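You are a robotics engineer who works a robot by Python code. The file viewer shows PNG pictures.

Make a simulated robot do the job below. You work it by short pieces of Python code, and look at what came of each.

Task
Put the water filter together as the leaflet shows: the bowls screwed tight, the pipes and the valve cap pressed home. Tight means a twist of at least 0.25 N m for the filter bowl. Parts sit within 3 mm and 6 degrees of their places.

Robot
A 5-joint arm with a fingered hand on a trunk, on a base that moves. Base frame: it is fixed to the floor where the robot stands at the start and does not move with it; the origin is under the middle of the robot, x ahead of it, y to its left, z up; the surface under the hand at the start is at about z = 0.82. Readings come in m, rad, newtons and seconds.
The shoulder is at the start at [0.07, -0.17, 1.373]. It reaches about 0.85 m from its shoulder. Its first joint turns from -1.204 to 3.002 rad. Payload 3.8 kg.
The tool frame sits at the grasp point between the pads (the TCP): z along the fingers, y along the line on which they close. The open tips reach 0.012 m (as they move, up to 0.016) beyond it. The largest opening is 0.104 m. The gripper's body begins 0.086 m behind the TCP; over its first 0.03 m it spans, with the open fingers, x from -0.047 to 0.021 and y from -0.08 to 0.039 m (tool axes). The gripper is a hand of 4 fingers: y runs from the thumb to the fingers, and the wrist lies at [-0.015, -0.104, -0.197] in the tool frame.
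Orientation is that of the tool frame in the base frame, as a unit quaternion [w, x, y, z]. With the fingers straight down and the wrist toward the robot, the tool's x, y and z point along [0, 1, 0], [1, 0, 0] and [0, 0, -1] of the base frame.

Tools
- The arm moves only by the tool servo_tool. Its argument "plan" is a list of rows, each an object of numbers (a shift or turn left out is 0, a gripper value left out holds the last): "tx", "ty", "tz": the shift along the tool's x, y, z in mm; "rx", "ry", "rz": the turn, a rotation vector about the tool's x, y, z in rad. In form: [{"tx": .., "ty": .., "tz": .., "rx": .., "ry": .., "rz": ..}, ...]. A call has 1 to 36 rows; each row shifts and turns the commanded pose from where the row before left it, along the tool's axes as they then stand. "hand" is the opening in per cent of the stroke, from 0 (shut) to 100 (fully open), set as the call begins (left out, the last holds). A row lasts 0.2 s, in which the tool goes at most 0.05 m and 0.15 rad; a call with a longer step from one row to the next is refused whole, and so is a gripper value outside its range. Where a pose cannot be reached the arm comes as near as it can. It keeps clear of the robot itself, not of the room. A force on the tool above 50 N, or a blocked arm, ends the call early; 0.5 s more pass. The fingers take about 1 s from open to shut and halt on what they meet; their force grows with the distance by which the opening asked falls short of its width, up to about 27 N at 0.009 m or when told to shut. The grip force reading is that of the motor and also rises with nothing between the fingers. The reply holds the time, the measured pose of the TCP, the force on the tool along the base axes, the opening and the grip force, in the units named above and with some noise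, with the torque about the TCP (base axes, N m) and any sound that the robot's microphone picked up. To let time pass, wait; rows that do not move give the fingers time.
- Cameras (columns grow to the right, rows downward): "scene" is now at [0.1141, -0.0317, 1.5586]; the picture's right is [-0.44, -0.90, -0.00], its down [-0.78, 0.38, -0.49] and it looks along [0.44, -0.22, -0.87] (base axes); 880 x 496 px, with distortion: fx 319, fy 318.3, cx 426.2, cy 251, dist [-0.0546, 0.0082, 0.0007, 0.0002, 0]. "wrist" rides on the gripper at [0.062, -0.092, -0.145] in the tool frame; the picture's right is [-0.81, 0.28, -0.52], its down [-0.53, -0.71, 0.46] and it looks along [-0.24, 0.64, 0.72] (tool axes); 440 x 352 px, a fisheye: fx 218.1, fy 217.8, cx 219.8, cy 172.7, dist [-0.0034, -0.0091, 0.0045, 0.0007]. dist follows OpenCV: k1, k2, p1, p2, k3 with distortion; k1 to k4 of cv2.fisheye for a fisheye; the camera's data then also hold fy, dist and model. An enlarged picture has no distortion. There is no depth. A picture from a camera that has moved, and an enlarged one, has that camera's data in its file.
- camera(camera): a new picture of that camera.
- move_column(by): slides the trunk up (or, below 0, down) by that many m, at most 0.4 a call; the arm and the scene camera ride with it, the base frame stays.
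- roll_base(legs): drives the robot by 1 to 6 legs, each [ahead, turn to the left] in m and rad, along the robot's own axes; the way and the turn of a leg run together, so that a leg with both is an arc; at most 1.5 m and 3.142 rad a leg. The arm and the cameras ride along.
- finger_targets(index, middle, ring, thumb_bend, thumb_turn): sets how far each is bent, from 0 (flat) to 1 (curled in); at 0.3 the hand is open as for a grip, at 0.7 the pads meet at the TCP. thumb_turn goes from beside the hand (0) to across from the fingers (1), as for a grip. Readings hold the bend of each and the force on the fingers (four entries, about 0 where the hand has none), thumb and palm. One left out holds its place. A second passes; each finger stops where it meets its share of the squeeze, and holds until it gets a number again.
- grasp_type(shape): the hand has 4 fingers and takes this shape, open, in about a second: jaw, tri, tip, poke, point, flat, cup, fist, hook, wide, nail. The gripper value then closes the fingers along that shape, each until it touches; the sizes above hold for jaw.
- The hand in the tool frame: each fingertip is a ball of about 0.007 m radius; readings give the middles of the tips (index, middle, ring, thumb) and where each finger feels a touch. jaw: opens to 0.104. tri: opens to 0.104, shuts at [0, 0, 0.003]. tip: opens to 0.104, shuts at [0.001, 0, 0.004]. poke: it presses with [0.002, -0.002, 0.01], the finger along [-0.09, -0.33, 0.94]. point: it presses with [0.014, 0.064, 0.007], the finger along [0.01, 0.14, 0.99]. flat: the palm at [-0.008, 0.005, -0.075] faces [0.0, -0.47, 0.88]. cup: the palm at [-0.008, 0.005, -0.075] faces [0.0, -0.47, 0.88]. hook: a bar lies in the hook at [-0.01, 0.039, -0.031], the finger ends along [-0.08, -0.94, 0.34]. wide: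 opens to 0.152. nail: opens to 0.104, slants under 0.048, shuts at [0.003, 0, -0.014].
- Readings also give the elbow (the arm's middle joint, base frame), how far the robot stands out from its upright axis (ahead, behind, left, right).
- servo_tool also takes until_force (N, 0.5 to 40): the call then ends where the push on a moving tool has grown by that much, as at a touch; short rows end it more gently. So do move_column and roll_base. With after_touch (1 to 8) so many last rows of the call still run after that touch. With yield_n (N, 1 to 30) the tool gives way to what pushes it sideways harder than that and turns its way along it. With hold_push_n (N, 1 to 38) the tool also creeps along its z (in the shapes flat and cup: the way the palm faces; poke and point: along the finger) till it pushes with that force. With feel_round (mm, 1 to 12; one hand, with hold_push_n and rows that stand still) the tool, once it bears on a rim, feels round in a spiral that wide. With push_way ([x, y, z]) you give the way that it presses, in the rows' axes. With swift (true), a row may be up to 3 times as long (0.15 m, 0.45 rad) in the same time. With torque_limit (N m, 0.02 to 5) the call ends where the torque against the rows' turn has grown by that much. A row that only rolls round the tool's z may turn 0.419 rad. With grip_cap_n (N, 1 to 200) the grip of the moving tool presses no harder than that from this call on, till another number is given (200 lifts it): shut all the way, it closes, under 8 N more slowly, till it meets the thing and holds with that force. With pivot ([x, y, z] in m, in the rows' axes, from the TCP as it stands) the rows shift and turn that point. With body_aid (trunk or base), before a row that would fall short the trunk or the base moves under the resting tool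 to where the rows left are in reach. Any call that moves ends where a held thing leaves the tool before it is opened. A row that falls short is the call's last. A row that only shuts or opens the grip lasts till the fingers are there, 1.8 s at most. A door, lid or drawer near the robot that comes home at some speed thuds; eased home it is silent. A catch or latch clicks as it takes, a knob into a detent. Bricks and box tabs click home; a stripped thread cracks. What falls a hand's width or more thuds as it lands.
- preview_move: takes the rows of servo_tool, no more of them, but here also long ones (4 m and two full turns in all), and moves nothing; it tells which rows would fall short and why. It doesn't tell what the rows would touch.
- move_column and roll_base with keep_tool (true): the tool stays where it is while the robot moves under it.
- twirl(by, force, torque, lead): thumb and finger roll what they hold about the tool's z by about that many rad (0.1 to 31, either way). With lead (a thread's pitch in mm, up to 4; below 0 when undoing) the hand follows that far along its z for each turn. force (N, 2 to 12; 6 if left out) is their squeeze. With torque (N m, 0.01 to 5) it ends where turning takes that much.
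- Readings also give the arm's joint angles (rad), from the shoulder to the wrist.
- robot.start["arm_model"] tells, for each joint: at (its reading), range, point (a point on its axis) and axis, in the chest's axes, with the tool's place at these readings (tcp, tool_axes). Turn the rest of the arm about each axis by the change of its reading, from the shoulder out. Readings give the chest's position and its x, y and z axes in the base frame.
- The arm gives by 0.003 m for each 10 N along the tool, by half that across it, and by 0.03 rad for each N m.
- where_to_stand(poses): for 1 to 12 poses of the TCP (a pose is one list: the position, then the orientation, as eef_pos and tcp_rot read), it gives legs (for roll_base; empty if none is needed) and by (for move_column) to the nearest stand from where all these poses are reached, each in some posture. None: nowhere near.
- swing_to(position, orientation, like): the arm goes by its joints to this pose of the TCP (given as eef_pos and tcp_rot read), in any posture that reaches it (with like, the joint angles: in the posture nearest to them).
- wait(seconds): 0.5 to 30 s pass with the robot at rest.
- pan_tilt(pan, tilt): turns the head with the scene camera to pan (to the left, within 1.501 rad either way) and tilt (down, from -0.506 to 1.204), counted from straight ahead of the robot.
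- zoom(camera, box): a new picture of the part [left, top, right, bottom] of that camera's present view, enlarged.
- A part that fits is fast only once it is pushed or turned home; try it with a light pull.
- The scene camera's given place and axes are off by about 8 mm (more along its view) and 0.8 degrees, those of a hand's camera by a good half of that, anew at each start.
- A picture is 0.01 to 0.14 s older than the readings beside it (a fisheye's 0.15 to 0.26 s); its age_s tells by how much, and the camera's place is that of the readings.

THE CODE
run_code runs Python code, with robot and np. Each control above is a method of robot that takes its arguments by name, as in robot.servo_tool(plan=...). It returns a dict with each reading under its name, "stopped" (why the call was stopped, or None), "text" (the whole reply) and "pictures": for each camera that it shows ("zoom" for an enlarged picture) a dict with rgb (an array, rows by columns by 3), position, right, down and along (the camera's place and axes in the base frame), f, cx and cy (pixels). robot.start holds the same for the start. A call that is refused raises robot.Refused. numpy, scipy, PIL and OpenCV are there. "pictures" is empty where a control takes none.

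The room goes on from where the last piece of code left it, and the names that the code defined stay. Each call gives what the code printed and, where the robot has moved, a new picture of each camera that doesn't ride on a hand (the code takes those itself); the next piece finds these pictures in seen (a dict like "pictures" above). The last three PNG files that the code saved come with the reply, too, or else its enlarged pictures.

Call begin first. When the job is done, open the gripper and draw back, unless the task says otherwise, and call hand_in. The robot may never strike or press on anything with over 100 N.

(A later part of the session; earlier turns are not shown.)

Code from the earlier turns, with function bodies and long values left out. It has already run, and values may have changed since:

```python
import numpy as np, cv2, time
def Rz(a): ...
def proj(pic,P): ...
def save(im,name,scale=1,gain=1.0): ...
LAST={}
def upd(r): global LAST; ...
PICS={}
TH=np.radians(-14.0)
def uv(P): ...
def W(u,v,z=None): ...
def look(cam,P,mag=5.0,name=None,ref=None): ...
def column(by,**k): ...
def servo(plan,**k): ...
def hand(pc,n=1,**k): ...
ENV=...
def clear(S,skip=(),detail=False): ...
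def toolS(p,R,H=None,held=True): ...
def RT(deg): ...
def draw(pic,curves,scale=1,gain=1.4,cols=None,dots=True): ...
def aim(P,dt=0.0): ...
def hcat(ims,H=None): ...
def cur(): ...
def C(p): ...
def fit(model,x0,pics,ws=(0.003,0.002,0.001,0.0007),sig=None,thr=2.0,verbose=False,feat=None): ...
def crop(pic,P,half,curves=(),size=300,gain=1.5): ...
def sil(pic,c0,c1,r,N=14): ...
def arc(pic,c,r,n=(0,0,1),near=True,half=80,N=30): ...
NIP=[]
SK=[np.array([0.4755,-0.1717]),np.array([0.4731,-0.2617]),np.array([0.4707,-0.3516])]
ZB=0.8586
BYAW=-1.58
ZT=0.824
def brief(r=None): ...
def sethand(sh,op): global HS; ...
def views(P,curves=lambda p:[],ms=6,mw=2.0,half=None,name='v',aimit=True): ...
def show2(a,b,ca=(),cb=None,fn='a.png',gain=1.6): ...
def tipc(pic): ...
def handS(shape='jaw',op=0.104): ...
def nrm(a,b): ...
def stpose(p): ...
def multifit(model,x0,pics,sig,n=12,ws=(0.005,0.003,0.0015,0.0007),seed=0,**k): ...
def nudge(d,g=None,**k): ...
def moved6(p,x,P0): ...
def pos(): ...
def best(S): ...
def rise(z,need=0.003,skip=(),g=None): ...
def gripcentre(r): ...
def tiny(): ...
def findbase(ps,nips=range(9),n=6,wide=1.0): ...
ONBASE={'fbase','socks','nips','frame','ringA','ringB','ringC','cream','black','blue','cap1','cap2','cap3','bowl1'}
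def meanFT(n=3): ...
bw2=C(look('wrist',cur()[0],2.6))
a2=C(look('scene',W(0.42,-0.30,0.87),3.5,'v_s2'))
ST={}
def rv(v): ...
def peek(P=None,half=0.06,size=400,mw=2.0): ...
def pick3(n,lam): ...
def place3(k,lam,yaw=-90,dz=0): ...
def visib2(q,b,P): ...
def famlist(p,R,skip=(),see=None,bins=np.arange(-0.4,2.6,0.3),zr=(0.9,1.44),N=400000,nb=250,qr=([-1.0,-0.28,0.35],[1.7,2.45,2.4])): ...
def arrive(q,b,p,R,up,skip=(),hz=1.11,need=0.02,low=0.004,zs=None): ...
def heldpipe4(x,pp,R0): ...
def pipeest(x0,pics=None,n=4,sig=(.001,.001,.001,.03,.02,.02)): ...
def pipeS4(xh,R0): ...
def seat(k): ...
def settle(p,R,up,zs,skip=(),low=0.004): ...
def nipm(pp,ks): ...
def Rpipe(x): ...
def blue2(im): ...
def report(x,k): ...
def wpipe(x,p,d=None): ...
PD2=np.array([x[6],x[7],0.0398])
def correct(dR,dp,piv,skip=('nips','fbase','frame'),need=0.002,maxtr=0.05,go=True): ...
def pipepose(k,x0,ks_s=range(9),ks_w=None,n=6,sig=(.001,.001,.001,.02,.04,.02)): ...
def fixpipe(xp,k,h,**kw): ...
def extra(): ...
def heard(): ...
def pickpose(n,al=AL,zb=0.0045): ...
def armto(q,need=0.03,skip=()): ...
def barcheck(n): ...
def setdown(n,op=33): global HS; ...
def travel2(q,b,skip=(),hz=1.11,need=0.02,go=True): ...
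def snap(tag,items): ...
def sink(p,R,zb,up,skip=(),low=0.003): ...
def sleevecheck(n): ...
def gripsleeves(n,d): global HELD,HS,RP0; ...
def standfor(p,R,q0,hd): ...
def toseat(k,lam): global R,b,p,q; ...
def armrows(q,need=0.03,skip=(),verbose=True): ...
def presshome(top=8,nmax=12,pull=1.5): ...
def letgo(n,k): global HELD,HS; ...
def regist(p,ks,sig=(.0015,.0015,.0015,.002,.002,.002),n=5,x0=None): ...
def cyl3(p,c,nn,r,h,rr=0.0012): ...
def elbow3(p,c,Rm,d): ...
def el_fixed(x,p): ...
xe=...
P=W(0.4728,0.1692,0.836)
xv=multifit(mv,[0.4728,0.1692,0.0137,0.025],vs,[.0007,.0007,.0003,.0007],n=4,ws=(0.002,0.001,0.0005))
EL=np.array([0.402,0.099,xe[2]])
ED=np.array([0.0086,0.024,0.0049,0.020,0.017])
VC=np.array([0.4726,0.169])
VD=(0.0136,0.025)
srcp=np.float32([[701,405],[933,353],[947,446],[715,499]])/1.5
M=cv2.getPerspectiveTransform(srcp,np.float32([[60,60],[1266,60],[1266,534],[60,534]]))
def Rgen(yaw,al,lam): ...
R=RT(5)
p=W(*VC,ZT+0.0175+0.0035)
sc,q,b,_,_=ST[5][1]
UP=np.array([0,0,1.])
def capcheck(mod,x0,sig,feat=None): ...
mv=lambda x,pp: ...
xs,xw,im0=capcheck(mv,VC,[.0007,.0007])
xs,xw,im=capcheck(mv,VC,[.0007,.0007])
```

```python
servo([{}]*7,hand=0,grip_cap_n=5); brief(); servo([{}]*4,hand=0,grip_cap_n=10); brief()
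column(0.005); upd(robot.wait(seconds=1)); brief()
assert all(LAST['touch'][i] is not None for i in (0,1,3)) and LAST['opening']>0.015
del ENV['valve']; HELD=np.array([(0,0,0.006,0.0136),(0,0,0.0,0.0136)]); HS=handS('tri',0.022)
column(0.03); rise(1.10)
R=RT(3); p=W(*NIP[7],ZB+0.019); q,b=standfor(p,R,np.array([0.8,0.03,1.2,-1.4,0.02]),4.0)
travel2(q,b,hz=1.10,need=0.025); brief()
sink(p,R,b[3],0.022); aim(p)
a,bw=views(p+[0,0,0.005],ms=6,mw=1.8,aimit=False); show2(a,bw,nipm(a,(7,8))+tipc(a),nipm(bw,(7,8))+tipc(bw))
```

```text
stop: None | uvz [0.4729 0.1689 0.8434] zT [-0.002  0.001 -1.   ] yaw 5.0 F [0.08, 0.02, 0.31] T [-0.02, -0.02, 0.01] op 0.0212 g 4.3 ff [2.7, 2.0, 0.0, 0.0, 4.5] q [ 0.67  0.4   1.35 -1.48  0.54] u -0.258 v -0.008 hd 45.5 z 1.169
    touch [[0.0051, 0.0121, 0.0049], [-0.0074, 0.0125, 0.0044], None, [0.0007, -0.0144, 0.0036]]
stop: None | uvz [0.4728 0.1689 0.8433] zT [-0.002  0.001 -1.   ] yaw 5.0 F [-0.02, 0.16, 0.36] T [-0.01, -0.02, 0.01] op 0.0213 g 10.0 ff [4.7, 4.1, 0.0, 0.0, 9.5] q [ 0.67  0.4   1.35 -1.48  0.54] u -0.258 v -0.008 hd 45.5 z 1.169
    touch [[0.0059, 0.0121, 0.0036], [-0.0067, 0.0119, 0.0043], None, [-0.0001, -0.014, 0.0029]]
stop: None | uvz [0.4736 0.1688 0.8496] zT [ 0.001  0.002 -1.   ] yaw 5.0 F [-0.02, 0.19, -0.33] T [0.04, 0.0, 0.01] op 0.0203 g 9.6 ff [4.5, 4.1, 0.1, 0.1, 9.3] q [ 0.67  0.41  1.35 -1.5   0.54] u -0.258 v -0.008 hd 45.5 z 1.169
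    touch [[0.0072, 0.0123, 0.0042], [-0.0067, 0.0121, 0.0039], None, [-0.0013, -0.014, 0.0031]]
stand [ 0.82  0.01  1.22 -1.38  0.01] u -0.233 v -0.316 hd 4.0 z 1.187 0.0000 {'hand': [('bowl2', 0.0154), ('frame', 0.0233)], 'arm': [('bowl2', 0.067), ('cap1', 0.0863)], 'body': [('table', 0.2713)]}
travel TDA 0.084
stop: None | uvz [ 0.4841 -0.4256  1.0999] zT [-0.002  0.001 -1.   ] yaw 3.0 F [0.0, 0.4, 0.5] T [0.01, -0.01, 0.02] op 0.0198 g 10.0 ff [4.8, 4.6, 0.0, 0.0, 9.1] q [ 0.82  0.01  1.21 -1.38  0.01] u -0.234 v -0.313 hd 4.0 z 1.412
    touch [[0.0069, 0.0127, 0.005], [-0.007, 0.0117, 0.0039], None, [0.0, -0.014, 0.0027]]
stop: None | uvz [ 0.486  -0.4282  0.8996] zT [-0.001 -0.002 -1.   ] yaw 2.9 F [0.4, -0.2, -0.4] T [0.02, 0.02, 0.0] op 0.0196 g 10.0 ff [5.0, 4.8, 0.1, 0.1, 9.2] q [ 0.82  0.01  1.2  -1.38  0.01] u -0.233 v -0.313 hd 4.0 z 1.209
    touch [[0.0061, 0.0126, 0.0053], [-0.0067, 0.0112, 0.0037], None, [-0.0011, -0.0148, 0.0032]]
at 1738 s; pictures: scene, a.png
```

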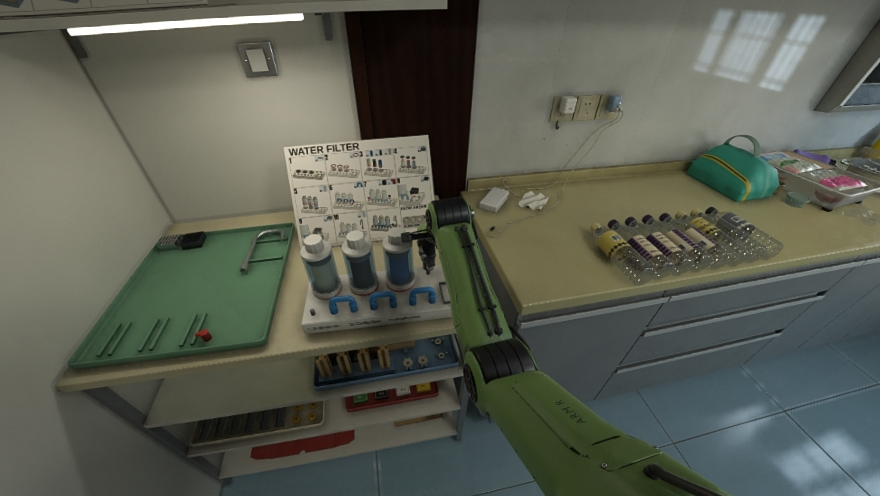

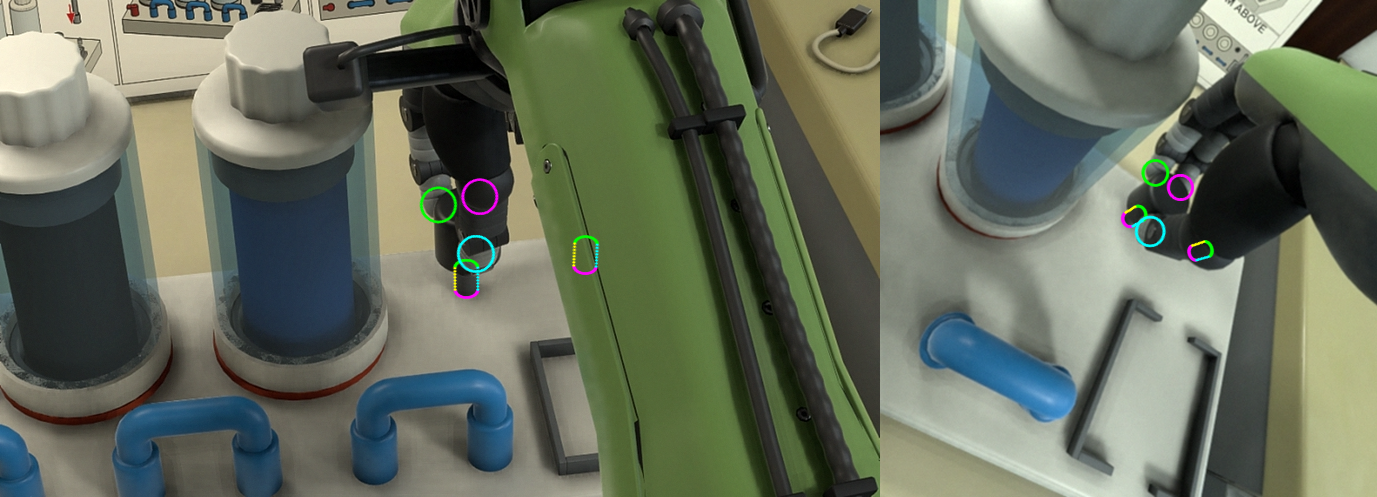

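```python
def seg(a_,b_,N=14): return np.linspace(a_,b_,N)
def framem(x,p,full=False):
    """x: centre u,v, half sizes (outer) along u and v, wall thickness, height"""
    cu,cv,ha,hb,t,h=x; Rm=Rz(TH+np.radians(BYAW)); c=W(cu,cv,ZB); L=lambda a_,b_,z:c+Rm@[a_,b_,z]
    cam=Rm.T@(p['position']-c); o=[]
    for s in (1,-1):
        # long walls (along u): the far top edge and the near bottom edge are outlines
        yo,yi=s*hb,s*(hb-t); near,far=(yo,yi) if (cam[1]-yo)*s>0 else (yi,yo)
        o+=[seg(L(-ha+0.010,far,h),L(ha-0.010,far,h),24),seg(L(-ha+0.010,near,0),L(ha-0.010,near,0),24)]
        for r in (1,-1):
            xo,xi=r*ha,r*(ha-t); near,far=(xo,xi) if (cam[0]-xo)*r>0 else (xi,xo)
            o+=[seg(L(far,s*(hb-0.009),h),L(far,s*(hb-0.019),h),7),seg(L(near,s*(hb-0.009),0),L(near,s*(hb-0.019),0),7)]
    return o
fp=[C('frame1')]+[pp for pp in (pipepose.pics[0],) if False]
a0=C(look('scene',W(0.41,-0.44,0.87),6))
for nm in ('frame1',): pass
xf=multifit(framem,[0.4085,-0.479,0.0338,0.0318,0.003,0.006],fp,[.0007,.0007,.0007,.0007,.0003,.0004],n=5,ws=(0.002,0.001,0.0005)); print(xf,fit.info); FR=xf
save(crop(fp[0],W(0.41,-0.479,0.86),0.06,framem(xf,fp[0]),600,2.6),'b.png')
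def regland(p,model,sig=(.0015,.0015,.0015,.002,.002,.002),n=5):
    P0=stpose(p)[0]; cs=model(p); mod=lambda x,q:[(c-P0-x[:3])@rv(x[3:])+P0 for c in cs]
    x=multifit(mod,np.zeros(6),[p],np.array(sig),n=n,ws=(0.004,0.002,0.001,0.0006))
    print('  reg',p['cam'],(uv(x[:3])*1e3).round(1),(uv(x[3:])*1e3).round(1),fit.info); return moved6(p,x,P0)
def seatm(k): return np.r_[seat(k)[:2],ZB,seat(k)[2],0,0]
def landv(pp):
    o=wpipe(seatm(5),pp)+[arc(pp,W(*SK[2],ZB),0.036,UP,True,60,30)]+[arc(pp,W(*NIP[7],ZB),0.00485,UP,True,80,20)]+sil(pp,W(*NIP[7],ZB+0.001),W(*NIP[7],ZB+0.007),0.00485,8)
    return o+(framem(FR,pp) if pp['cam']=='wrist' else [])
a2=regland(a,landv,(.0007,.0007,.0003,.0003,.0003,.0003),2); bw2=regland(bw,landv)
def valvem(x,pp):
    c=W(*x[:3]); o=[arc(pp,c,VD[0],UP,True,88,40)]+sil(pp,c+UP*0.002,c+UP*0.018,VD[0],12)
    return o
P=uv(cur()[0]); xv=multifit(valvem,[P[0],P[1],P[2]-0.019],[a2,bw2],[.001,.001,.001],n=8,ws=(0.002,0.001,0.0006)); print('cap off',(xv-np.r_[NIP[7],ZB])*1e3,fit.info,'tcp off',(P-np.r_[NIP[7],ZB])*1e3)
save(hcat([crop(pp,W(*NIP[7],ZB+0.02),0.045,valvem(xv,pp)+landv(pp),560,2.2) for pp in (a2,bw2)]),'a.png')
```

```text
[ 0.4086 -0.4779  0.033   0.0331  0.003   0.0072] inl 0.99 med 0.04mm
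  reg scene [ 3.1 -0.5 -3. ] [ 1.9 -6.6 -1.7] inl 0.97 med 0.07mm
Traceback (most recent call last):
  File "code237", line 27, in <module>
    a2=regland(a,landv,(.0007,.0007,.0003,.0003,.0003,.0003),2); bw2=regland(bw,landv)
                                                                     ~~~~~~~^^^^^^^^^^
  File "code237", line 21, in regland
    x=multifit(mod,np.zeros(6),[p],np.array(sig),n=n,ws=(0.004,0.002,0.001,0.0006))
TypeError: 'NoneType' object is not subscriptable
at 1738 s; pictures: b.png
```

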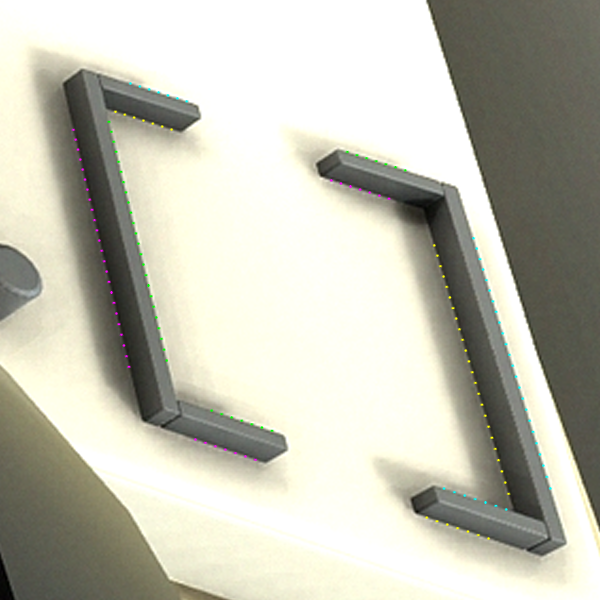

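```python
import warnings; warnings.filterwarnings('ignore')
ENV['frame']=[('box',0.4086-0.034,0.4086+0.034,-0.4779-0.034,-0.4779+0.034,ZB,ZB+0.0072)]
def regland(p,model,n=5):
    P0=stpose(p)[0]; cs=[c for c in model(p) if np.isfinite(c).all()]
    if p['cam']=='scene':
        x=multifit(lambda x,q:[c-np.r_[x,0] for c in cs],np.zeros(2),[p],[.0005,.0005],n=2,ws=(0.002,0.001,0.0006)); x=np.r_[x,0,0,0,0]
    else:
        x=multifit(lambda x,q:[(c-P0-x[:3])@rv(x[3:])+P0 for c in cs],np.zeros(6),[p],np.array((.0015,.0015,.0015,.002,.002,.002)),n=n,ws=(0.004,0.002,0.001,0.0006))
    print('  reg',p['cam'],(uv(x[:3])*1e3).round(1),(uv(x[3:])*1e3).round(1),fit.info); return moved6(p,x,P0)
def barm(pp,k):
    x=seatm(k); c=W(*x[:3]); e=Rpipe(x)[:,0]; return sil(pp,c+UP*0.0398-e*0.010,c+UP*0.0398+e*0.010,PD2[1],18)
def landv(pp):
    o=[arc(pp,W(*SK[2],ZB),0.036,UP,True,60,30)]+[arc(pp,W(*NIP[7],ZB),0.00485,UP,True,80,20)]+sil(pp,W(*NIP[7],ZB+0.001),W(*NIP[7],ZB+0.007),0.00485,8)
    return o+(framem(FR,pp)+barm(pp,5) if pp['cam']=='wrist' else wpipe(seatm(5),pp))
def valvem(x,pp):
    c=W(*x[:3]); return [arc(pp,c,VD[0],UP,True,88,40)]+sil(pp,c+UP*0.002,c+UP*0.018,VD[0],12)
def valvepose(pics=None):
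    a,bw=pics or views(W(*NIP[7],ZB+0.02),ms=6,mw=1.8,aimit=False)
    a2=regland(a,landv); bw2=regland(bw,landv)
    P=uv(cur()[0]); xv=multifit(valvem,[P[0],P[1],P[2]-0.019],[a2,bw2],[.001,.001,.001],n=8,ws=(0.002,0.001,0.0006)); print('cap off',(xv-np.r_[NIP[7],ZB])*1e3,fit.info,'tcp off',(P-np.r_[NIP[7],ZB])*1e3)
    return xv,hcat([crop(pp,W(*NIP[7],ZB+0.02),0.045,valvem(xv,pp)+landv(pp),560,2.2) for pp in (a2,bw2)])
xv,im=valvepose((a,bw)); save(im,'a.png')
```

```text
reg scene [0.2 0.2 0. ] [0. 0. 0.] inl 0.85 med 0.12mm
  reg wrist [-0.3 -0.1 -1. ] [-4.  12.5  4.3] inl 0.74 med 0.18mm
cap off [-0.0422 -0.4055 21.7393] inl 0.64 med 0.14mm tcp off [-0.4133 -0.4961 41.    ]
at 1738 s; pictures: a.png
```

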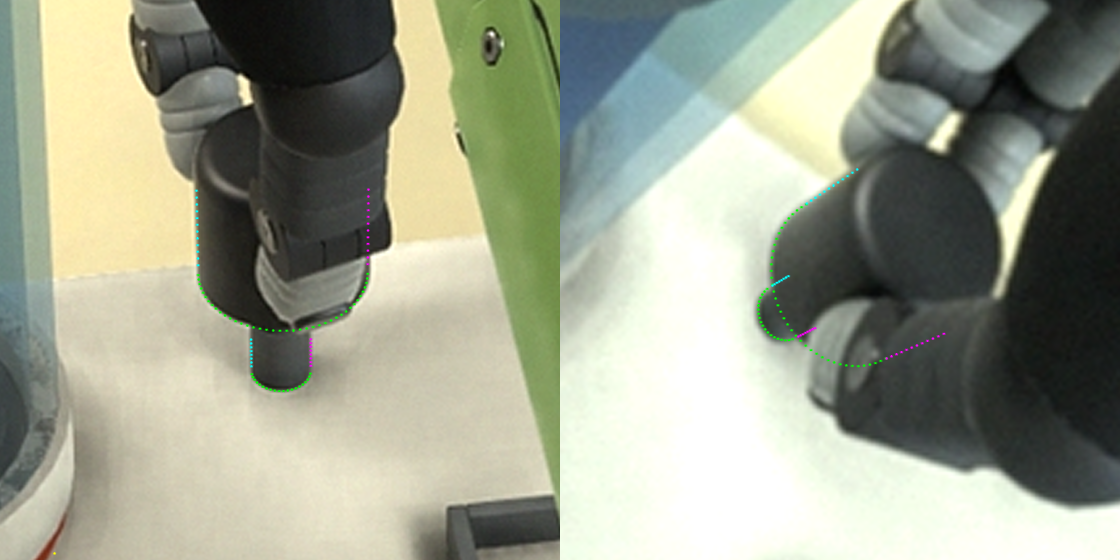

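```python
nudge([0,0.0004,0])
column(-0.0185,until_force=3); brief(); st=LAST['stopped']; F,T=meanFT(1); print(F,heard()); ok=False
if not st and F[2]<1:
    servo([{}]*4,hand=0,grip_cap_n=18); ok=presshome(); print(ok); brief()
a,bw,im=peek(W(*NIP[7],ZB+0.015),0.045,480,1.8); save(np.hstack([im[:480],im[480:]]),'a.png')
```

```text
stop: the force on the tool changed by as much as was asked; the commanded pose is now the measured one | uvz [ 0.4853 -0.4272  0.8908] zT [ 0.  0. -1.] yaw 2.8 F [-0.4, -0.2, 0.2] T [-0.01, -0.05, -0.02] op 0.0195 g 10.3 ff [5.2, 4.8, 0.0, 0.0, 9.6] q [ 0.83  0.01  1.21 -1.39  0.01] u -0.234 v -0.313 hd 4.0 z 1.196
    touch [[0.0062, 0.0126, 0.0049], [-0.0064, 0.0136, 0.0042], None, [-0.0007, -0.0142, 0.0044]]
[-0.35  0.81  0.95] []
at 1741 s; pictures: scene, a.png
```

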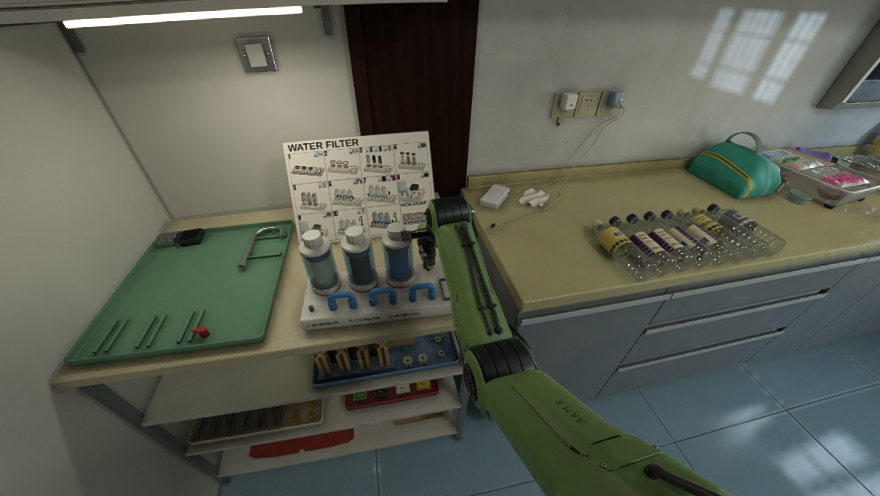

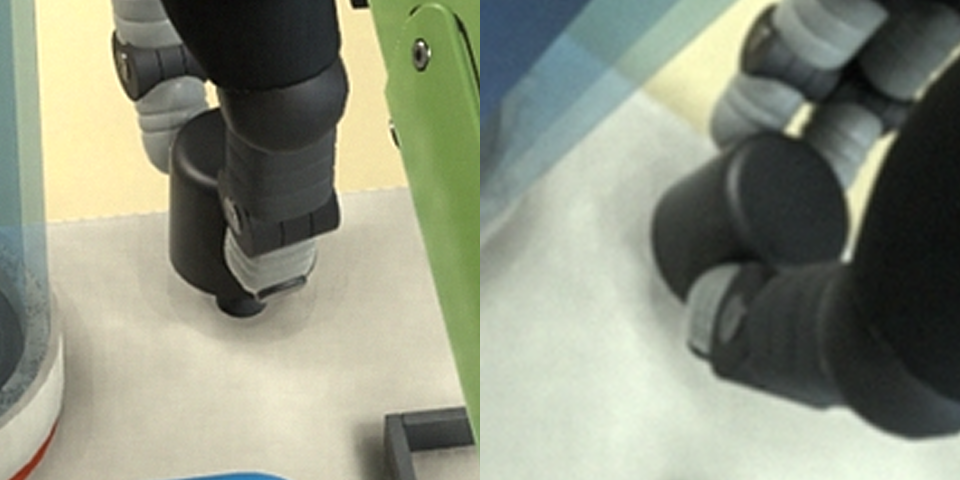

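```python
def valvem2(x,pp,z):
    c=W(x[0],x[1],z); nn=W(*nrm(x[2],x[3]))
    A=arc(pp,c,VD[0],nn,True,88,48); Ls=sil(pp,c+nn*0.002,c+nn*0.020,VD[0],14); Tp=arc(pp,c+nn*(VD[1]-0.0006),VD[0]-0.0006,nn,False,88,48)
    u0=lambda X:proj(pp,X)[:,0].mean()
    if pp['cam']=='scene':
        A=A[:20] if u0(A[:20])<u0(A[-20:]) else A[-20:]; Tp=Tp[:22] if u0(Tp[:22])<u0(Tp[-22:]) else Tp[-22:]
        return [A,min(Ls,key=u0),Tp]
    v0=lambda X:proj(pp,X)[:,1].mean()
    A=A[:26] if v0(A[:26])<v0(A[-26:]) else A[-26:]
    return [A,min(Ls,key=v0),Tp]
def landv(pp):
    o=[arc(pp,W(*SK[2],ZB),0.036,UP,True,60,30)]
    return o+(framem(FR,pp)+barm(pp,5) if pp['cam']=='wrist' else wpipe(seatm(5),pp)+[arc(pp,W(*NIP[7],ZB),0.00485,UP,True,70,20)])
a2=regland(a,landv); bw2=regland(bw,landv)
for pp in ([a2],[bw2],[a2,bw2]):
    m=lambda x,pq:valvem2(x,pq,0.8713)
    xv=multifit(m,[*NIP[7],0,0],pp,[.001,.001,.04,.04],n=10,ws=(0.002,0.001,0.0006)); print((xv[:2]-NIP[7])*1e3,np.degrees(xv[2:]),fit.info)
save(hcat([crop(pp,W(*NIP[7],ZB+0.02),0.035,m(xv,pp)+landv(pp),560,2.2) for pp in (a2,bw2)]),'a.png'); print(pos()[:2]-NIP[7],gripcentre(0.013))
```

```text
reg scene [0.4 0.2 0. ] [0. 0. 0.] inl 0.83 med 0.13mm
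  reg wrist [ 0.5 -0.2 -1.8] [-4.5 12.9  3.4] inl 0.71 med 0.15mm
[0.0999 0.0067] [ 1.7609 -1.4763] inl 0.89 med 0.08mm
[-0.5728 -0.2446] [0.7751 1.6004] inl 0.89 med 0.09mm
[-0.814  -0.0856] [ 1.9794 -0.344 ] inl 0.78 med 0.16mm
[-0.0001 -0.0003] [-0.0003  0.0002]
at 1741 s; pictures: a.png
```

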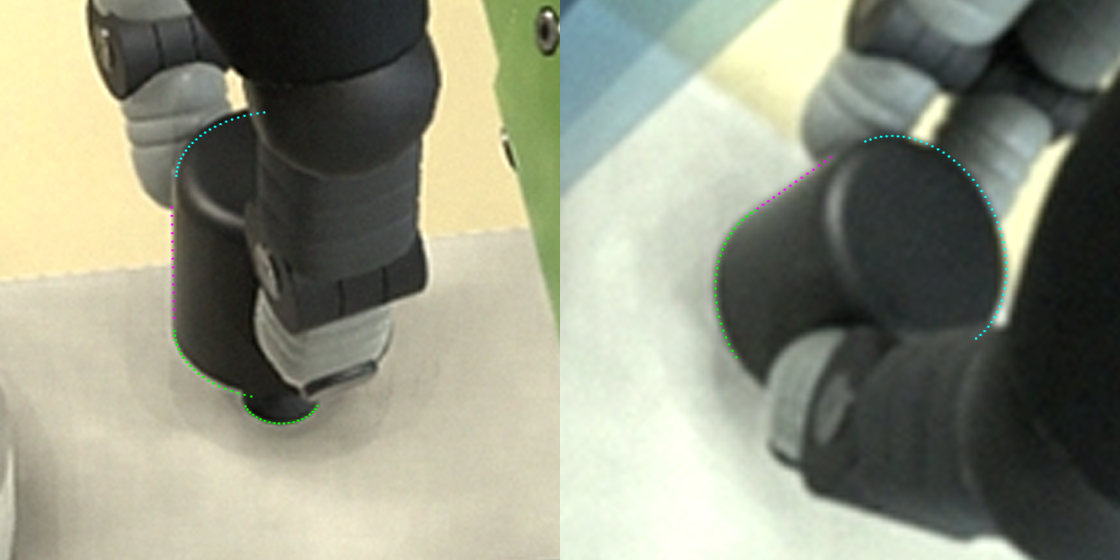

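```python
for i in range(4):
    column(-0.0007,until_force=6); F,T=meanFT(2); print(pos().round(4),uv(F).round(2),uv(T).round(3),LAST['touch'],heard())
    if F[2]>4.5: break
a,bw,im=peek(W(*NIP[7],ZB+0.015),0.035,480,1.8); save(np.hstack([im[:480],im[480:]]),'a.png')
```

```text
[ 0.4852 -0.4272  0.8903] [-0.17  0.32  1.65] [0.01  0.023 0.01 ] [[0.0056, 0.0114, 0.0042], [-0.0074, 0.012, 0.004], None, [-0.0001, -0.0137, 0.004]] []
[ 0.4862 -0.4273  0.887 ] [-0.32  0.46 -0.12] [ 0.035  0.024 -0.005] [[0.0054, 0.0112, 0.0048], [-0.0063, 0.0113, 0.0033], None, [0.0, -0.0139, 0.0045]] []
[ 0.4863 -0.4272  0.887 ] [-0.48  0.54 -0.16] [0.024 0.006 0.025] [[0.0061, 0.012, 0.0048], [-0.0071, 0.0117, 0.0037], None, [0.0004, -0.0135, 0.0042]] []
[ 0.4848 -0.4278  0.8868] [-0.53  0.48 -0.02] [ 0.015  0.024 -0.025] [[0.006, 0.0123, 0.0057], [-0.0067, 0.0124, 0.0038], None, [0.0007, -0.0137, 0.0044]] []
at 1747 s; pictures: scene, a.png
```

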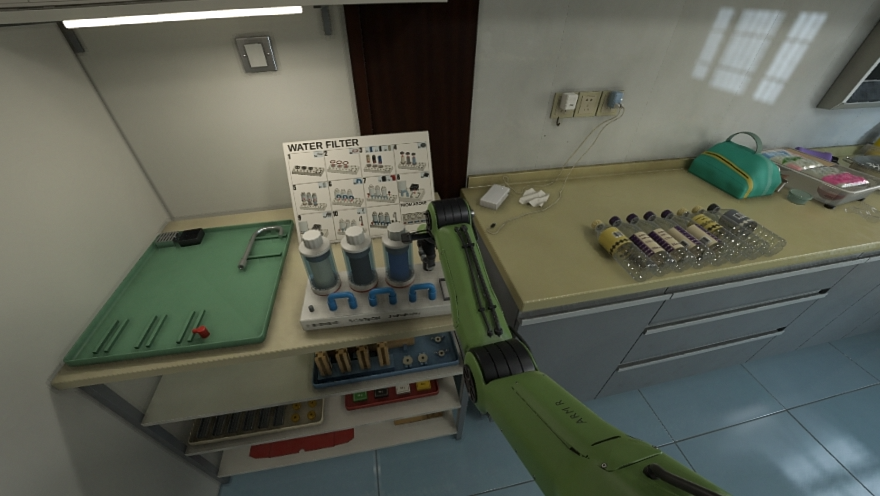

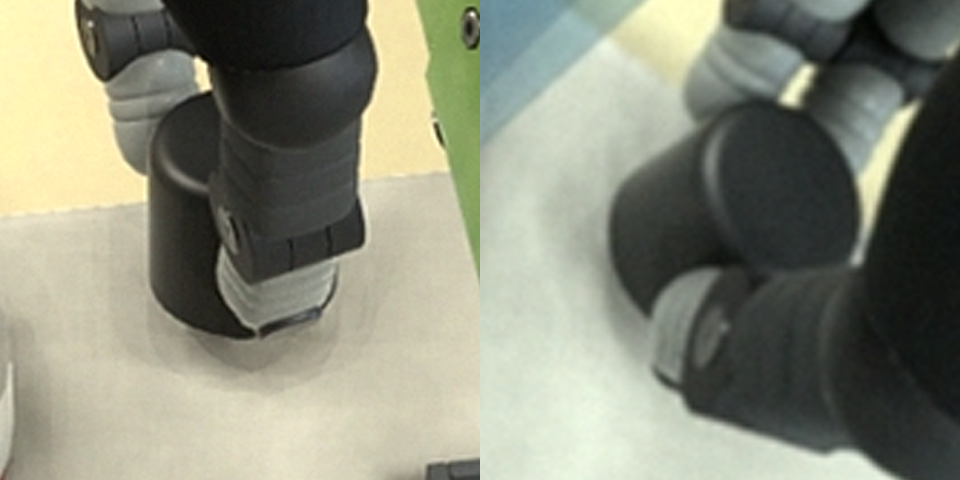

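```python
column(-0.0055,until_force=3); brief(); st=LAST['stopped']; F,T=meanFT(1); print(F,heard()); ok=False
if not st and F[2]<1.5:
    servo([{}]*4,hand=0,grip_cap_n=18); ok=presshome(nmax=14); print(ok); brief()
a,bw,im=peek(W(*NIP[7],ZB+0.015),0.035,480,1.8); save(np.hstack([im[:480],im[480:]]),'a.png')
```

```text
stop: None | uvz [ 0.4855 -0.4276  0.8817] zT [-0.003 -0.    -1.   ] yaw 2.9 F [-1.1, 1.3, 1.0] T [0.01, 0.05, 0.0] op 0.0195 g 10.6 ff [5.2, 4.1, 0.1, 0.1, 10.3] q [ 0.82  0.01  1.2  -1.38  0.01] u -0.234 v -0.312 hd 4.0 z 1.192
    touch [[0.007, 0.0119, 0.0051], [-0.0071, 0.0124, 0.0041], None, [-0.0001, -0.0145, 0.004]]
[-0.92  0.77  0.31] []
press 0.8819 [-0.28  0.67  0.13] None []
press 0.8794 [-0.32  0.28  0.02] None []
press 0.8789 [-0.14  0.1   0.51] None []
press 0.8787 [-1.5   1.52  2.13] None []
press 0.8786 [-0.83  0.19  2.58] None []
press 0.8801 [-0.77  1.    4.31] None []
press 0.88 [-0.87  2.3   5.49] None []
press 0.8776 [-2.27  1.89  7.24] None []
press 0.8776 [-2.55  1.97  7.13] None []
press 0.8775 [-1.2   1.4   8.04] None []
False
stop: None | uvz [ 0.4854 -0.4263  0.8775] zT [ 0.004 -0.001 -1.   ] yaw 2.8 F [-1.2, 1.4, 8.04] T [0.02, 0.02, 0.0] op 0.0178 g 17.4 ff [9.6, 9.4, 0.0, 0.0, 20.5] q [ 0.83  0.01  1.22 -1.39  0.01] u -0.235 v -0.313 hd 4.0 z 1.179
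    touch [[0.007, 0.0109, 0.0036], [-0.0068, 0.0116, 0.0037], None, [-0.0001, -0.0137, 0.0033]]
at 1761 s; pictures: scene, a.png
```

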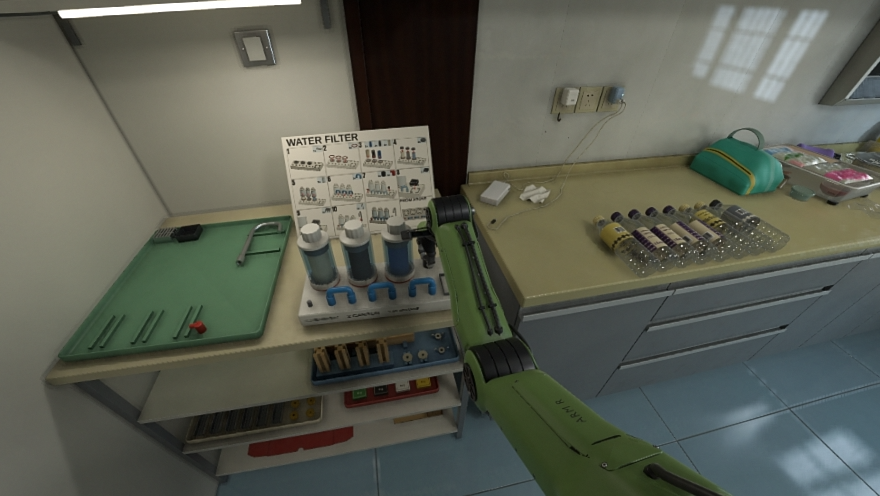

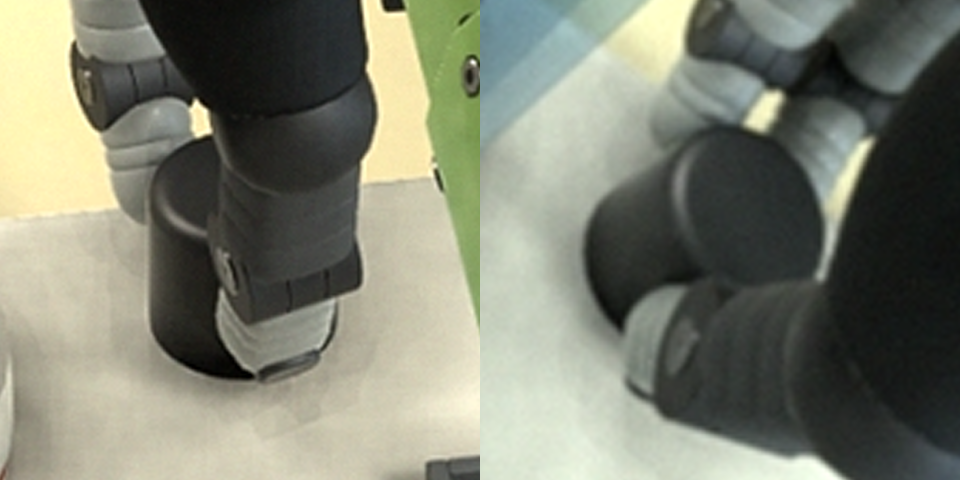

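```python
servo([{}]*3,hand=0,grip_cap_n=25); print(heard())
ok=False
for i in range(10):
    column(-0.001,until_force=14); h=heard(); st=LAST['stopped']; F,T=meanFT(1); h+=heard(); ok|=bool(h)
    print('press',pos()[2].round(4),F,st,h,[round(t[2],4) for t in LAST['touch'] if t])
    if st or F[2]>17 or h or np.hypot(*F[:2])>6: break
tiny()
```

```text
[]
press 0.8784 [-2.17  2.9   9.62] None ['heard: snap'] [0.0038, 0.0039, 0.0033]
at 1762 s; pictures: scene, a.png
```

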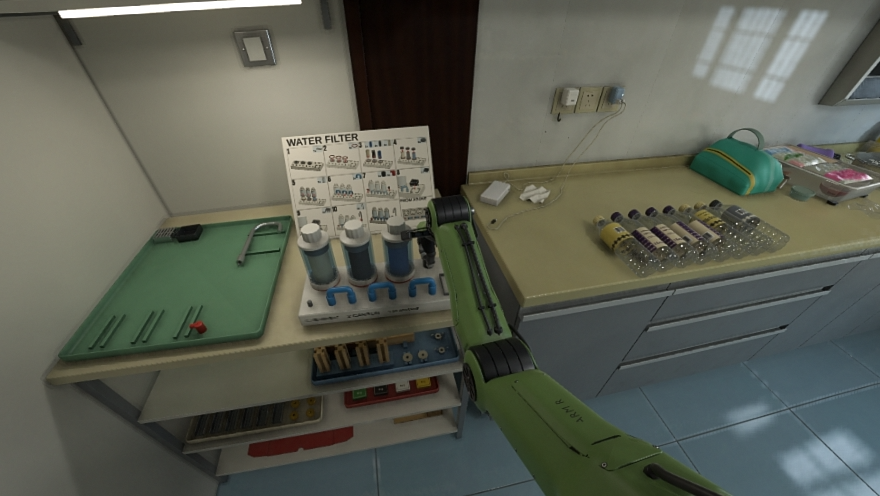

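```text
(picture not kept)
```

```python
def pulltest(pull=1.5):
    F,T=meanFT(1)
    for i in range(12):
        column(0.002 if F[2]>3 else 0.001); h=heard(); F,T=meanFT(1); h+=heard(); print('pull',pos()[2].round(4),F,h)
        if F[2]<-pull or h: break
pulltest(); column(-0.002)
hand(34,4); HELD=np.zeros((0,4)); HS=handS('tri',0.035); column(0.06,until_force=3); column(0.16); brief()
ENV['valve']=[('cyl',*NIP[7],0.0137,ZB,ZB+0.025)]; ONBASE.add('valve')
a=C(look('scene',W(0.43,-0.36,0.87),4)); x,m=findbase([a],nips=[0,8]); save(draw(a,m(x,a)+cyl3(a,W(*NIP[7],ZB),UP,*VD,0.002),1,1.6),'a.png')
HS=handS('tri',0.024)
EA,EL_,EY=13,-10,4     # lean to the robot, lean to the left, yaw beyond square
def elbowpose(c,z0,spout):
    R=Rgen(np.degrees(spout)-90+EY,EA,EL_); return W(*c,z0+0.0150)-R@[0,0,0.0035],R
p,R=elbowpose(EL[:2],ZT,EL[2]); print(clear(toolS(p,R),('elbow',),4),clear(toolS(p,R,handS('tri',0.012)),('table',),1)); ST['e1']=famlist(p,R,('elbow',),[W(*EL[:2],0.83)],bins=np.arange(-0.1,1.0,0.15),zr=(0.95,1.3),N=200000,nb=150)
p,R=elbowpose(NIP[0],ZB,np.radians(90+BYAW)); print(clear(toolS(p,R,handS('tri',0.012)),('nips',),3)); ST['e2']=famlist(p,R,(),[W(*NIP[0],0.865)],bins=np.arange(-0.3,1.0,0.15),zr=(0.95,1.3),N=200000,nb=150)
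```

```text
pull 0.8785 [-2.16  2.79  7.31] []
pull 0.8788 [-2.37  3.36  4.84] []
pull 0.8789 [-1.99  3.08  3.47] []
pull 0.8789 [-1.12  3.41  1.06] []
pull 0.8791 [-0.93  4.4  -0.76] []
pull 0.8792 [-1.09  3.99 -1.62] []
stop: None | uvz [ 0.484  -0.4258  1.0978] zT [-0.002  0.001 -1.   ] yaw 3.0 F [0.2, -1.0, 0.1] T [0.02, 0.01, 0.02] op 0.0342 g 0.0 ff [0.1, 0.0, 0.0, 0.0, 0.0] q [ 0.82  0.01  1.21 -1.39  0.01] u -0.233 v -0.312 hd 4.0 z 1.407
base: du 0.7 dv -2.7 mm, yaw -0.57 deg inl 1.00 med 0.05mm
[('trayrim', 0.0027), ('table', 0.0081), ('rails', 0.0095), ('spout', 0.1682)] [('elbow', -0.0034)]
0 sc 2.49 [ 0.81  0.63  1.42 -1.53  0.34] u -0.405 v 0.015 hd 45.9 z 1.018 ('table', 0.1419) vis 0.005
1 sc 2.57 [ 0.82  0.67  1.4  -1.54  0.36] u -0.408 v -0.008 hd 49.1 z 1.012 ('table', 0.1416) vis 0.003
2 sc 2.15 [ 0.01  0.88  1.48 -1.6   1.43] u -0.187 v -0.318 hd 94.7 z 1.257 ('pipe3', 0.1462) vis -0.014
[('fbase', 0.0044), ('bowl1', 0.0091), ('pipe3', 0.0169)]
0 sc 2.68 [ 1.    0.29  1.28 -1.42 -0.02] u -0.386 v 0.026 hd 13.0 z 1.031 ('bowl1', 0.1407) vis 0.014
1 sc 2.77 [ 0.91  0.45  1.48 -1.58  0.13] u -0.379 v -0.055 hd 25.2 z 1.021 ('bowl1', 0.1407) vis 0.011
2 sc 2.75 [ 1.28  0.5   0.85 -1.28 -0.04] u -0.469 v 0.001 hd 25.5 z 0.972 ('bowl1', 0.1407) vis 0.012
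3 sc 2.79 [ 1.33  0.61  0.72 -1.21 -0.04] u -0.494 v -0.018 hd 32.6 z 0.970 ('bowl1', 0.1407) vis 0.012
4 sc 2.54 [ 1.15  0.78  0.87 -1.27  0.16] u -0.502 v -0.143 hd 47.8 z 0.998 ('bowl1', 0.1407) vis 0.002
at 1779 s; pictures: scene, a.png
```

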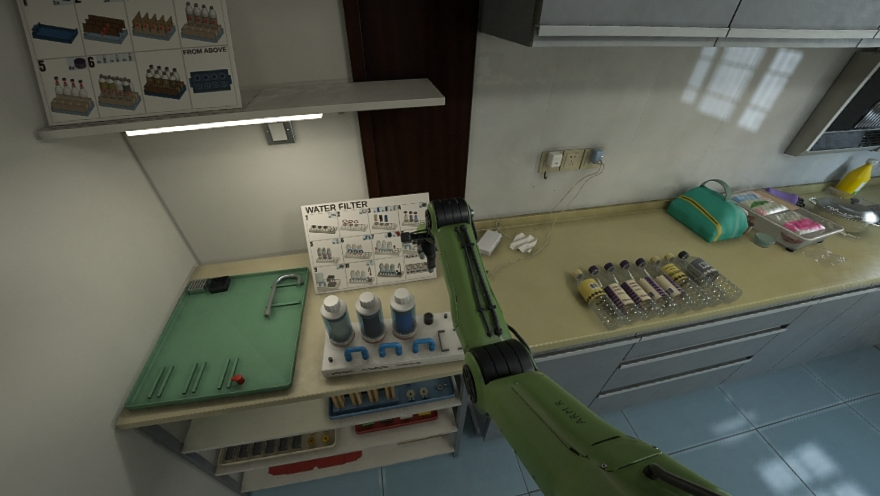

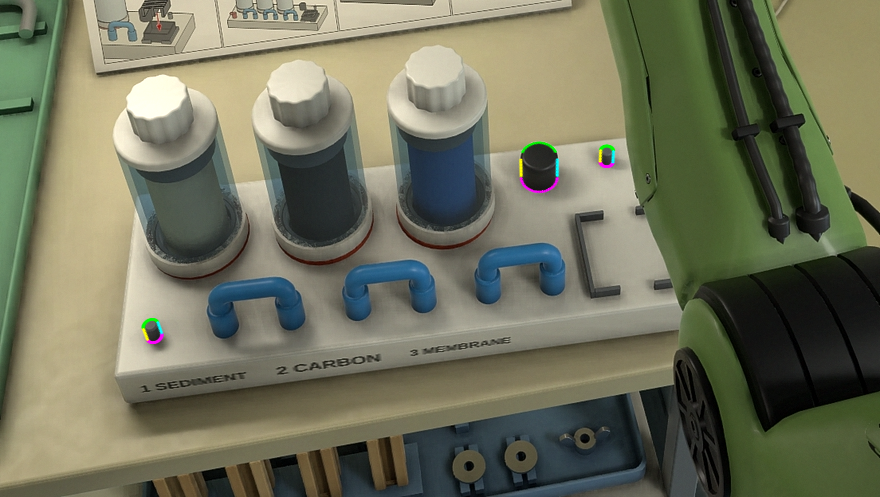

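```python
for yaw in (-2,8,15,22):
    for al,lam in ((0,0),(6,0),(10,0),(0,-8),(6,-8),(10,-8)):
        R=Rgen(yaw,al,lam); p=W(*NIP[0],ZB+0.0165)-R@[0.001,0,0.0035]
        print(yaw,al,lam,[clear(toolS(p,R,handS('tip',op),held=False),('nips','fbase'),1) for op in (0.013,0.021)])
print(handS('tip',0.014)[13:40].round(3).tolist()); tiny()
```

```text
-2 0 0 [[('bowl1', 0.0001)], [('bowl1', -0.0024)]]
-2 6 0 [[('bowl1', 0.0063)], [('bowl1', 0.001)]]
-2 10 0 [[('bowl1', 0.009)], [('bowl1', 0.0035)]]
-2 0 -8 [[('bowl1', -0.0012)], [('bowl1', -0.0012)]]
-2 6 -8 [[('bowl1', 0.0085)], [('bowl1', 0.0048)]]
-2 10 -8 [[('bowl1', 0.0122)], [('bowl1', 0.0071)]]
8 0 0 [[('bowl1', -0.0067)], [('bowl1', -0.0067)]]
8 6 0 [[('bowl1', 0.0025)], [('bowl1', 0.0025)]]
8 10 0 [[('bowl1', 0.0088)], [('bowl1', 0.0087)]]
8 0 -8 [[('bowl1', -0.0043)], [('bowl1', -0.0043)]]
8 6 -8 [[('bowl1', 0.0049)], [('bowl1', 0.0049)]]
8 10 -8 [[('bowl1', 0.0113)], [('bowl1', 0.0113)]]
15 0 0 [[('bowl1', -0.0104)], [('bowl1', -0.0104)]]
15 6 0 [[('bowl1', -0.0015)], [('bowl1', -0.0015)]]
15 10 0 [[('bowl1', 0.0046)], [('bowl1', 0.0046)]]
15 0 -8 [[('bowl1', -0.0052)], [('bowl1', -0.0052)]]
15 6 -8 [[('bowl1', 0.0031)], [('bowl1', 0.0031)]]
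15 10 -8 [[('bowl1', 0.0091)], [('bowl1', 0.0091)]]
22 0 0 [[('bowl1', -0.013)], [('bowl1', -0.013)]]
22 6 0 [[('bowl1', -0.0048)], [('bowl1', -0.0048)]]
22 10 0 [[('bowl1', 0.0009)], [('bowl1', 0.0009)]]
22 0 -8 [[('bowl1', -0.0051)], [('bowl1', -0.0051)]]
22 6 -8 [[('bowl1', 0.002)], [('bowl1', 0.002)]]
22 10 -8 [[('bowl1', 0.0074)], [('bowl1', 0.0074)]]
[[0.0, 0.014, 0.004, 0.008], [0.001, 0.018, -0.001, 0.008], [0.002, 0.022, -0.007, 0.008], [0.002, 0.026, -0.012, 0.008], [0.004, 0.03, -0.021, 0.009], [0.005, 0.035, -0.029, 0.009], [0.006, 0.039, -0.038, 0.01], [0.008, 0.036, -0.053, 0.01], [0.01, 0.033, -0.068, 0.01], [0.012, 0.03, -0.083, 0.011], [-0.011, 0.03, -0.083, 0.011], [-0.01, 0.025, -0.058, 0.01], [-0.01, 0.02, -0.034, 0.01], [-0.009, 0.01, -0.034, 0.009], [-0.009, 0.0, -0.034, 0.008], [-0.008, -0.003, -0.043, 0.008], [-0.008, -0.006, -0.052, 0.008], [-0.035, 0.03, -0.083, 0.011], [-0.033, 0.025, -0.058, 0.01], [-0.032, 0.02, -0.034, 0.01], [-0.03, 0.01, -0.034, 0.009], [-0.028, 0.0, -0.034, 0.008], [-0.026, -0.003, -0.043, 0.008], [-0.024, -0.006, -0.052, 0.008], [0.006, 0.02, -0.088, 0.014], [0.006, 0.002, -0.096, 0.015], [0.006, -0.015, -0.105, 0.016]]
at 1779 s; pictures: a.png
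```

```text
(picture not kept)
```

```python
sethand('tip',0.026)
EA,EL_,EY=8,-6,0
def elbowpose(c,z0,spout):
    R=Rgen(np.degrees(spout)-90+EY,EA,EL_); return W(*c,z0+0.0165)-R@[0.0005,0,0.0035],R
p,R=elbowpose(EL[:2],ZT,EL[2]); print(clear(toolS(p,R),('elbow',),4)); SP=famlist(p,R,('elbow',),[W(*EL[:2],0.83)],bins=np.arange(0.2,0.9,0.15),zr=(1.0,1.3),N=200000,nb=150)
sc,q,b,_,_=best(SP)
travel2(q,b,hz=1.10,need=0.025); brief()
sink(p,R,b[3],0.03); aim(p)
me=lambda x,pp:elbow3(pp,W(x[0],x[1],ZT),Rz(TH+x[2]),ED)[:6]
xs,xw,im0=capcheck(me,EL,[.0007,.0007,.02]); save(im0,'a.png'); print(LAST['fingertips'])
```

```text
[('trayrim', 0.0043), ('table', 0.0112), ('rails', 0.0184), ('spout', 0.1646)]
0 sc 2.69 [ 0.71  0.59  1.39 -1.51  0.49] u -0.384 v -0.015 hd 47.3 z 1.091 ('trayrim', 0.1497) vis 0.008
1 sc 2.64 [ 1.06  0.73  0.76 -1.2   0.33] u -0.487 v -0.012 hd 53.6 z 1.054 ('trayrim', 0.1514) vis 0.006
travel TAD 0.047
stop: None | uvz [0.4035 0.091  1.0985] zT [ 0.136 -0.107 -0.985] yaw 2.9 F [-0.7, 0.1, -0.4] T [0.01, 0.03, 0.02] op 0.0253 g 0.1 ff [0.1, 0.1, 0.0, 0.1, 0.0] q [ 0.71  0.59  1.4  -1.52  0.48] u -0.380 v -0.015 hd 47.0 z 1.347
stop: None | uvz [0.4013 0.0998 0.8755] zT [ 0.141 -0.094 -0.986] yaw 3.7 F [-0.3, 0.2, -0.6] T [0.01, 0.01, 0.05] op 0.0253 g 0.1 ff [0.0, 0.1, 0.0, 0.1, 0.0] q [ 0.72  0.58  1.39 -1.51  0.48] u -0.382 v -0.016 hd 47.0 z 1.123
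scene [-0.3259 -0.1194 18.8724] inl 0.81 med 0.12mm wrist [ 0.9095 -0.3806 19.2238] inl 0.75 med 0.11mm
in tool: known [ 0.0029 -0.0049  0.0324] wrist [ 0.0025 -0.0041  0.0326]
[[0.0003, 0.0204, 0.0041], [-0.01, -0.0034, -0.0462], [-0.0253, -0.0076, -0.0546], [-0.0001, -0.0215, 0.0034]]
at 1801 s; pictures: scene, a.png
```

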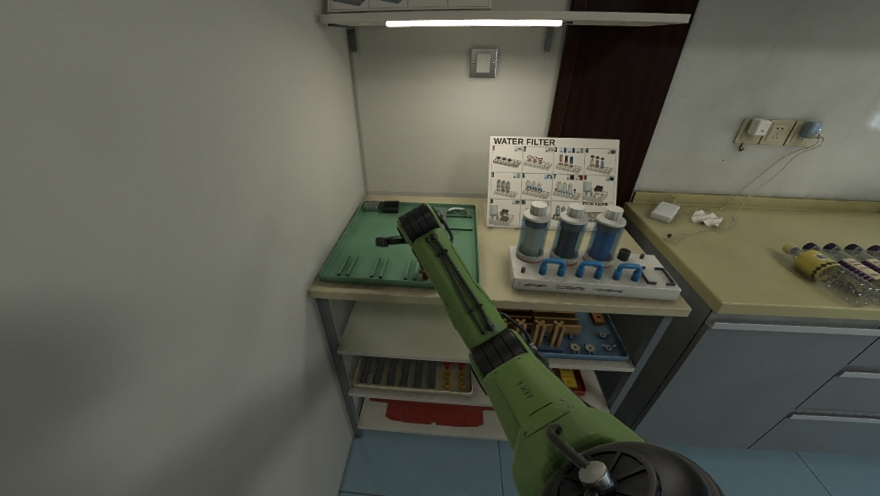

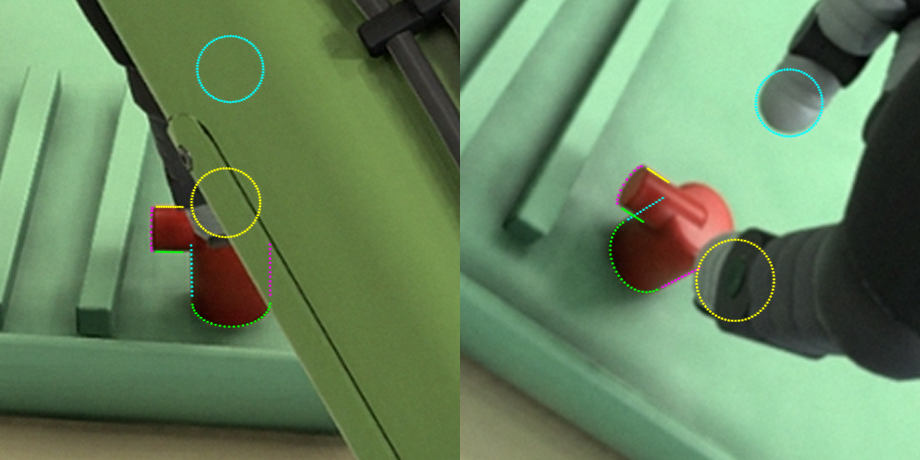

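```python
column(p[2]-cur()[0][2],until_force=2); brief(); xs,xw,im=capcheck(me,EL,[.0007,.0007,.02]); save(im,'a.png'); print(LAST['fingertips'])
```

```text
stop: None | uvz [0.4015 0.0992 0.8452] zT [ 0.141 -0.094 -0.986] yaw 3.6 F [0.0, 0.7, -0.6] T [0.0, 0.01, -0.02] op 0.0253 g 0.0 ff [0.0, 0.0, 0.1, 0.0, 0.1] q [ 0.72  0.58  1.39 -1.51  0.48] u -0.382 v -0.017 hd 47.0 z 1.091
scene [ -0.4552  -0.5021 -22.1931] inl 0.27 med 0.13mm wrist [ 2.1805 -1.0396 32.1284] inl 0.69 med 0.16mm
in tool: known [ 0.0003 -0.0002  0.0052] wrist [-0.0008  0.0019  0.0056]
[[0.0003, 0.0204, 0.0041], [-0.01, -0.0034, -0.0462], [-0.0253, -0.0076, -0.0546], [-0.0001, -0.0215, 0.0034]]
at 1804 s; pictures: scene, a.png
```

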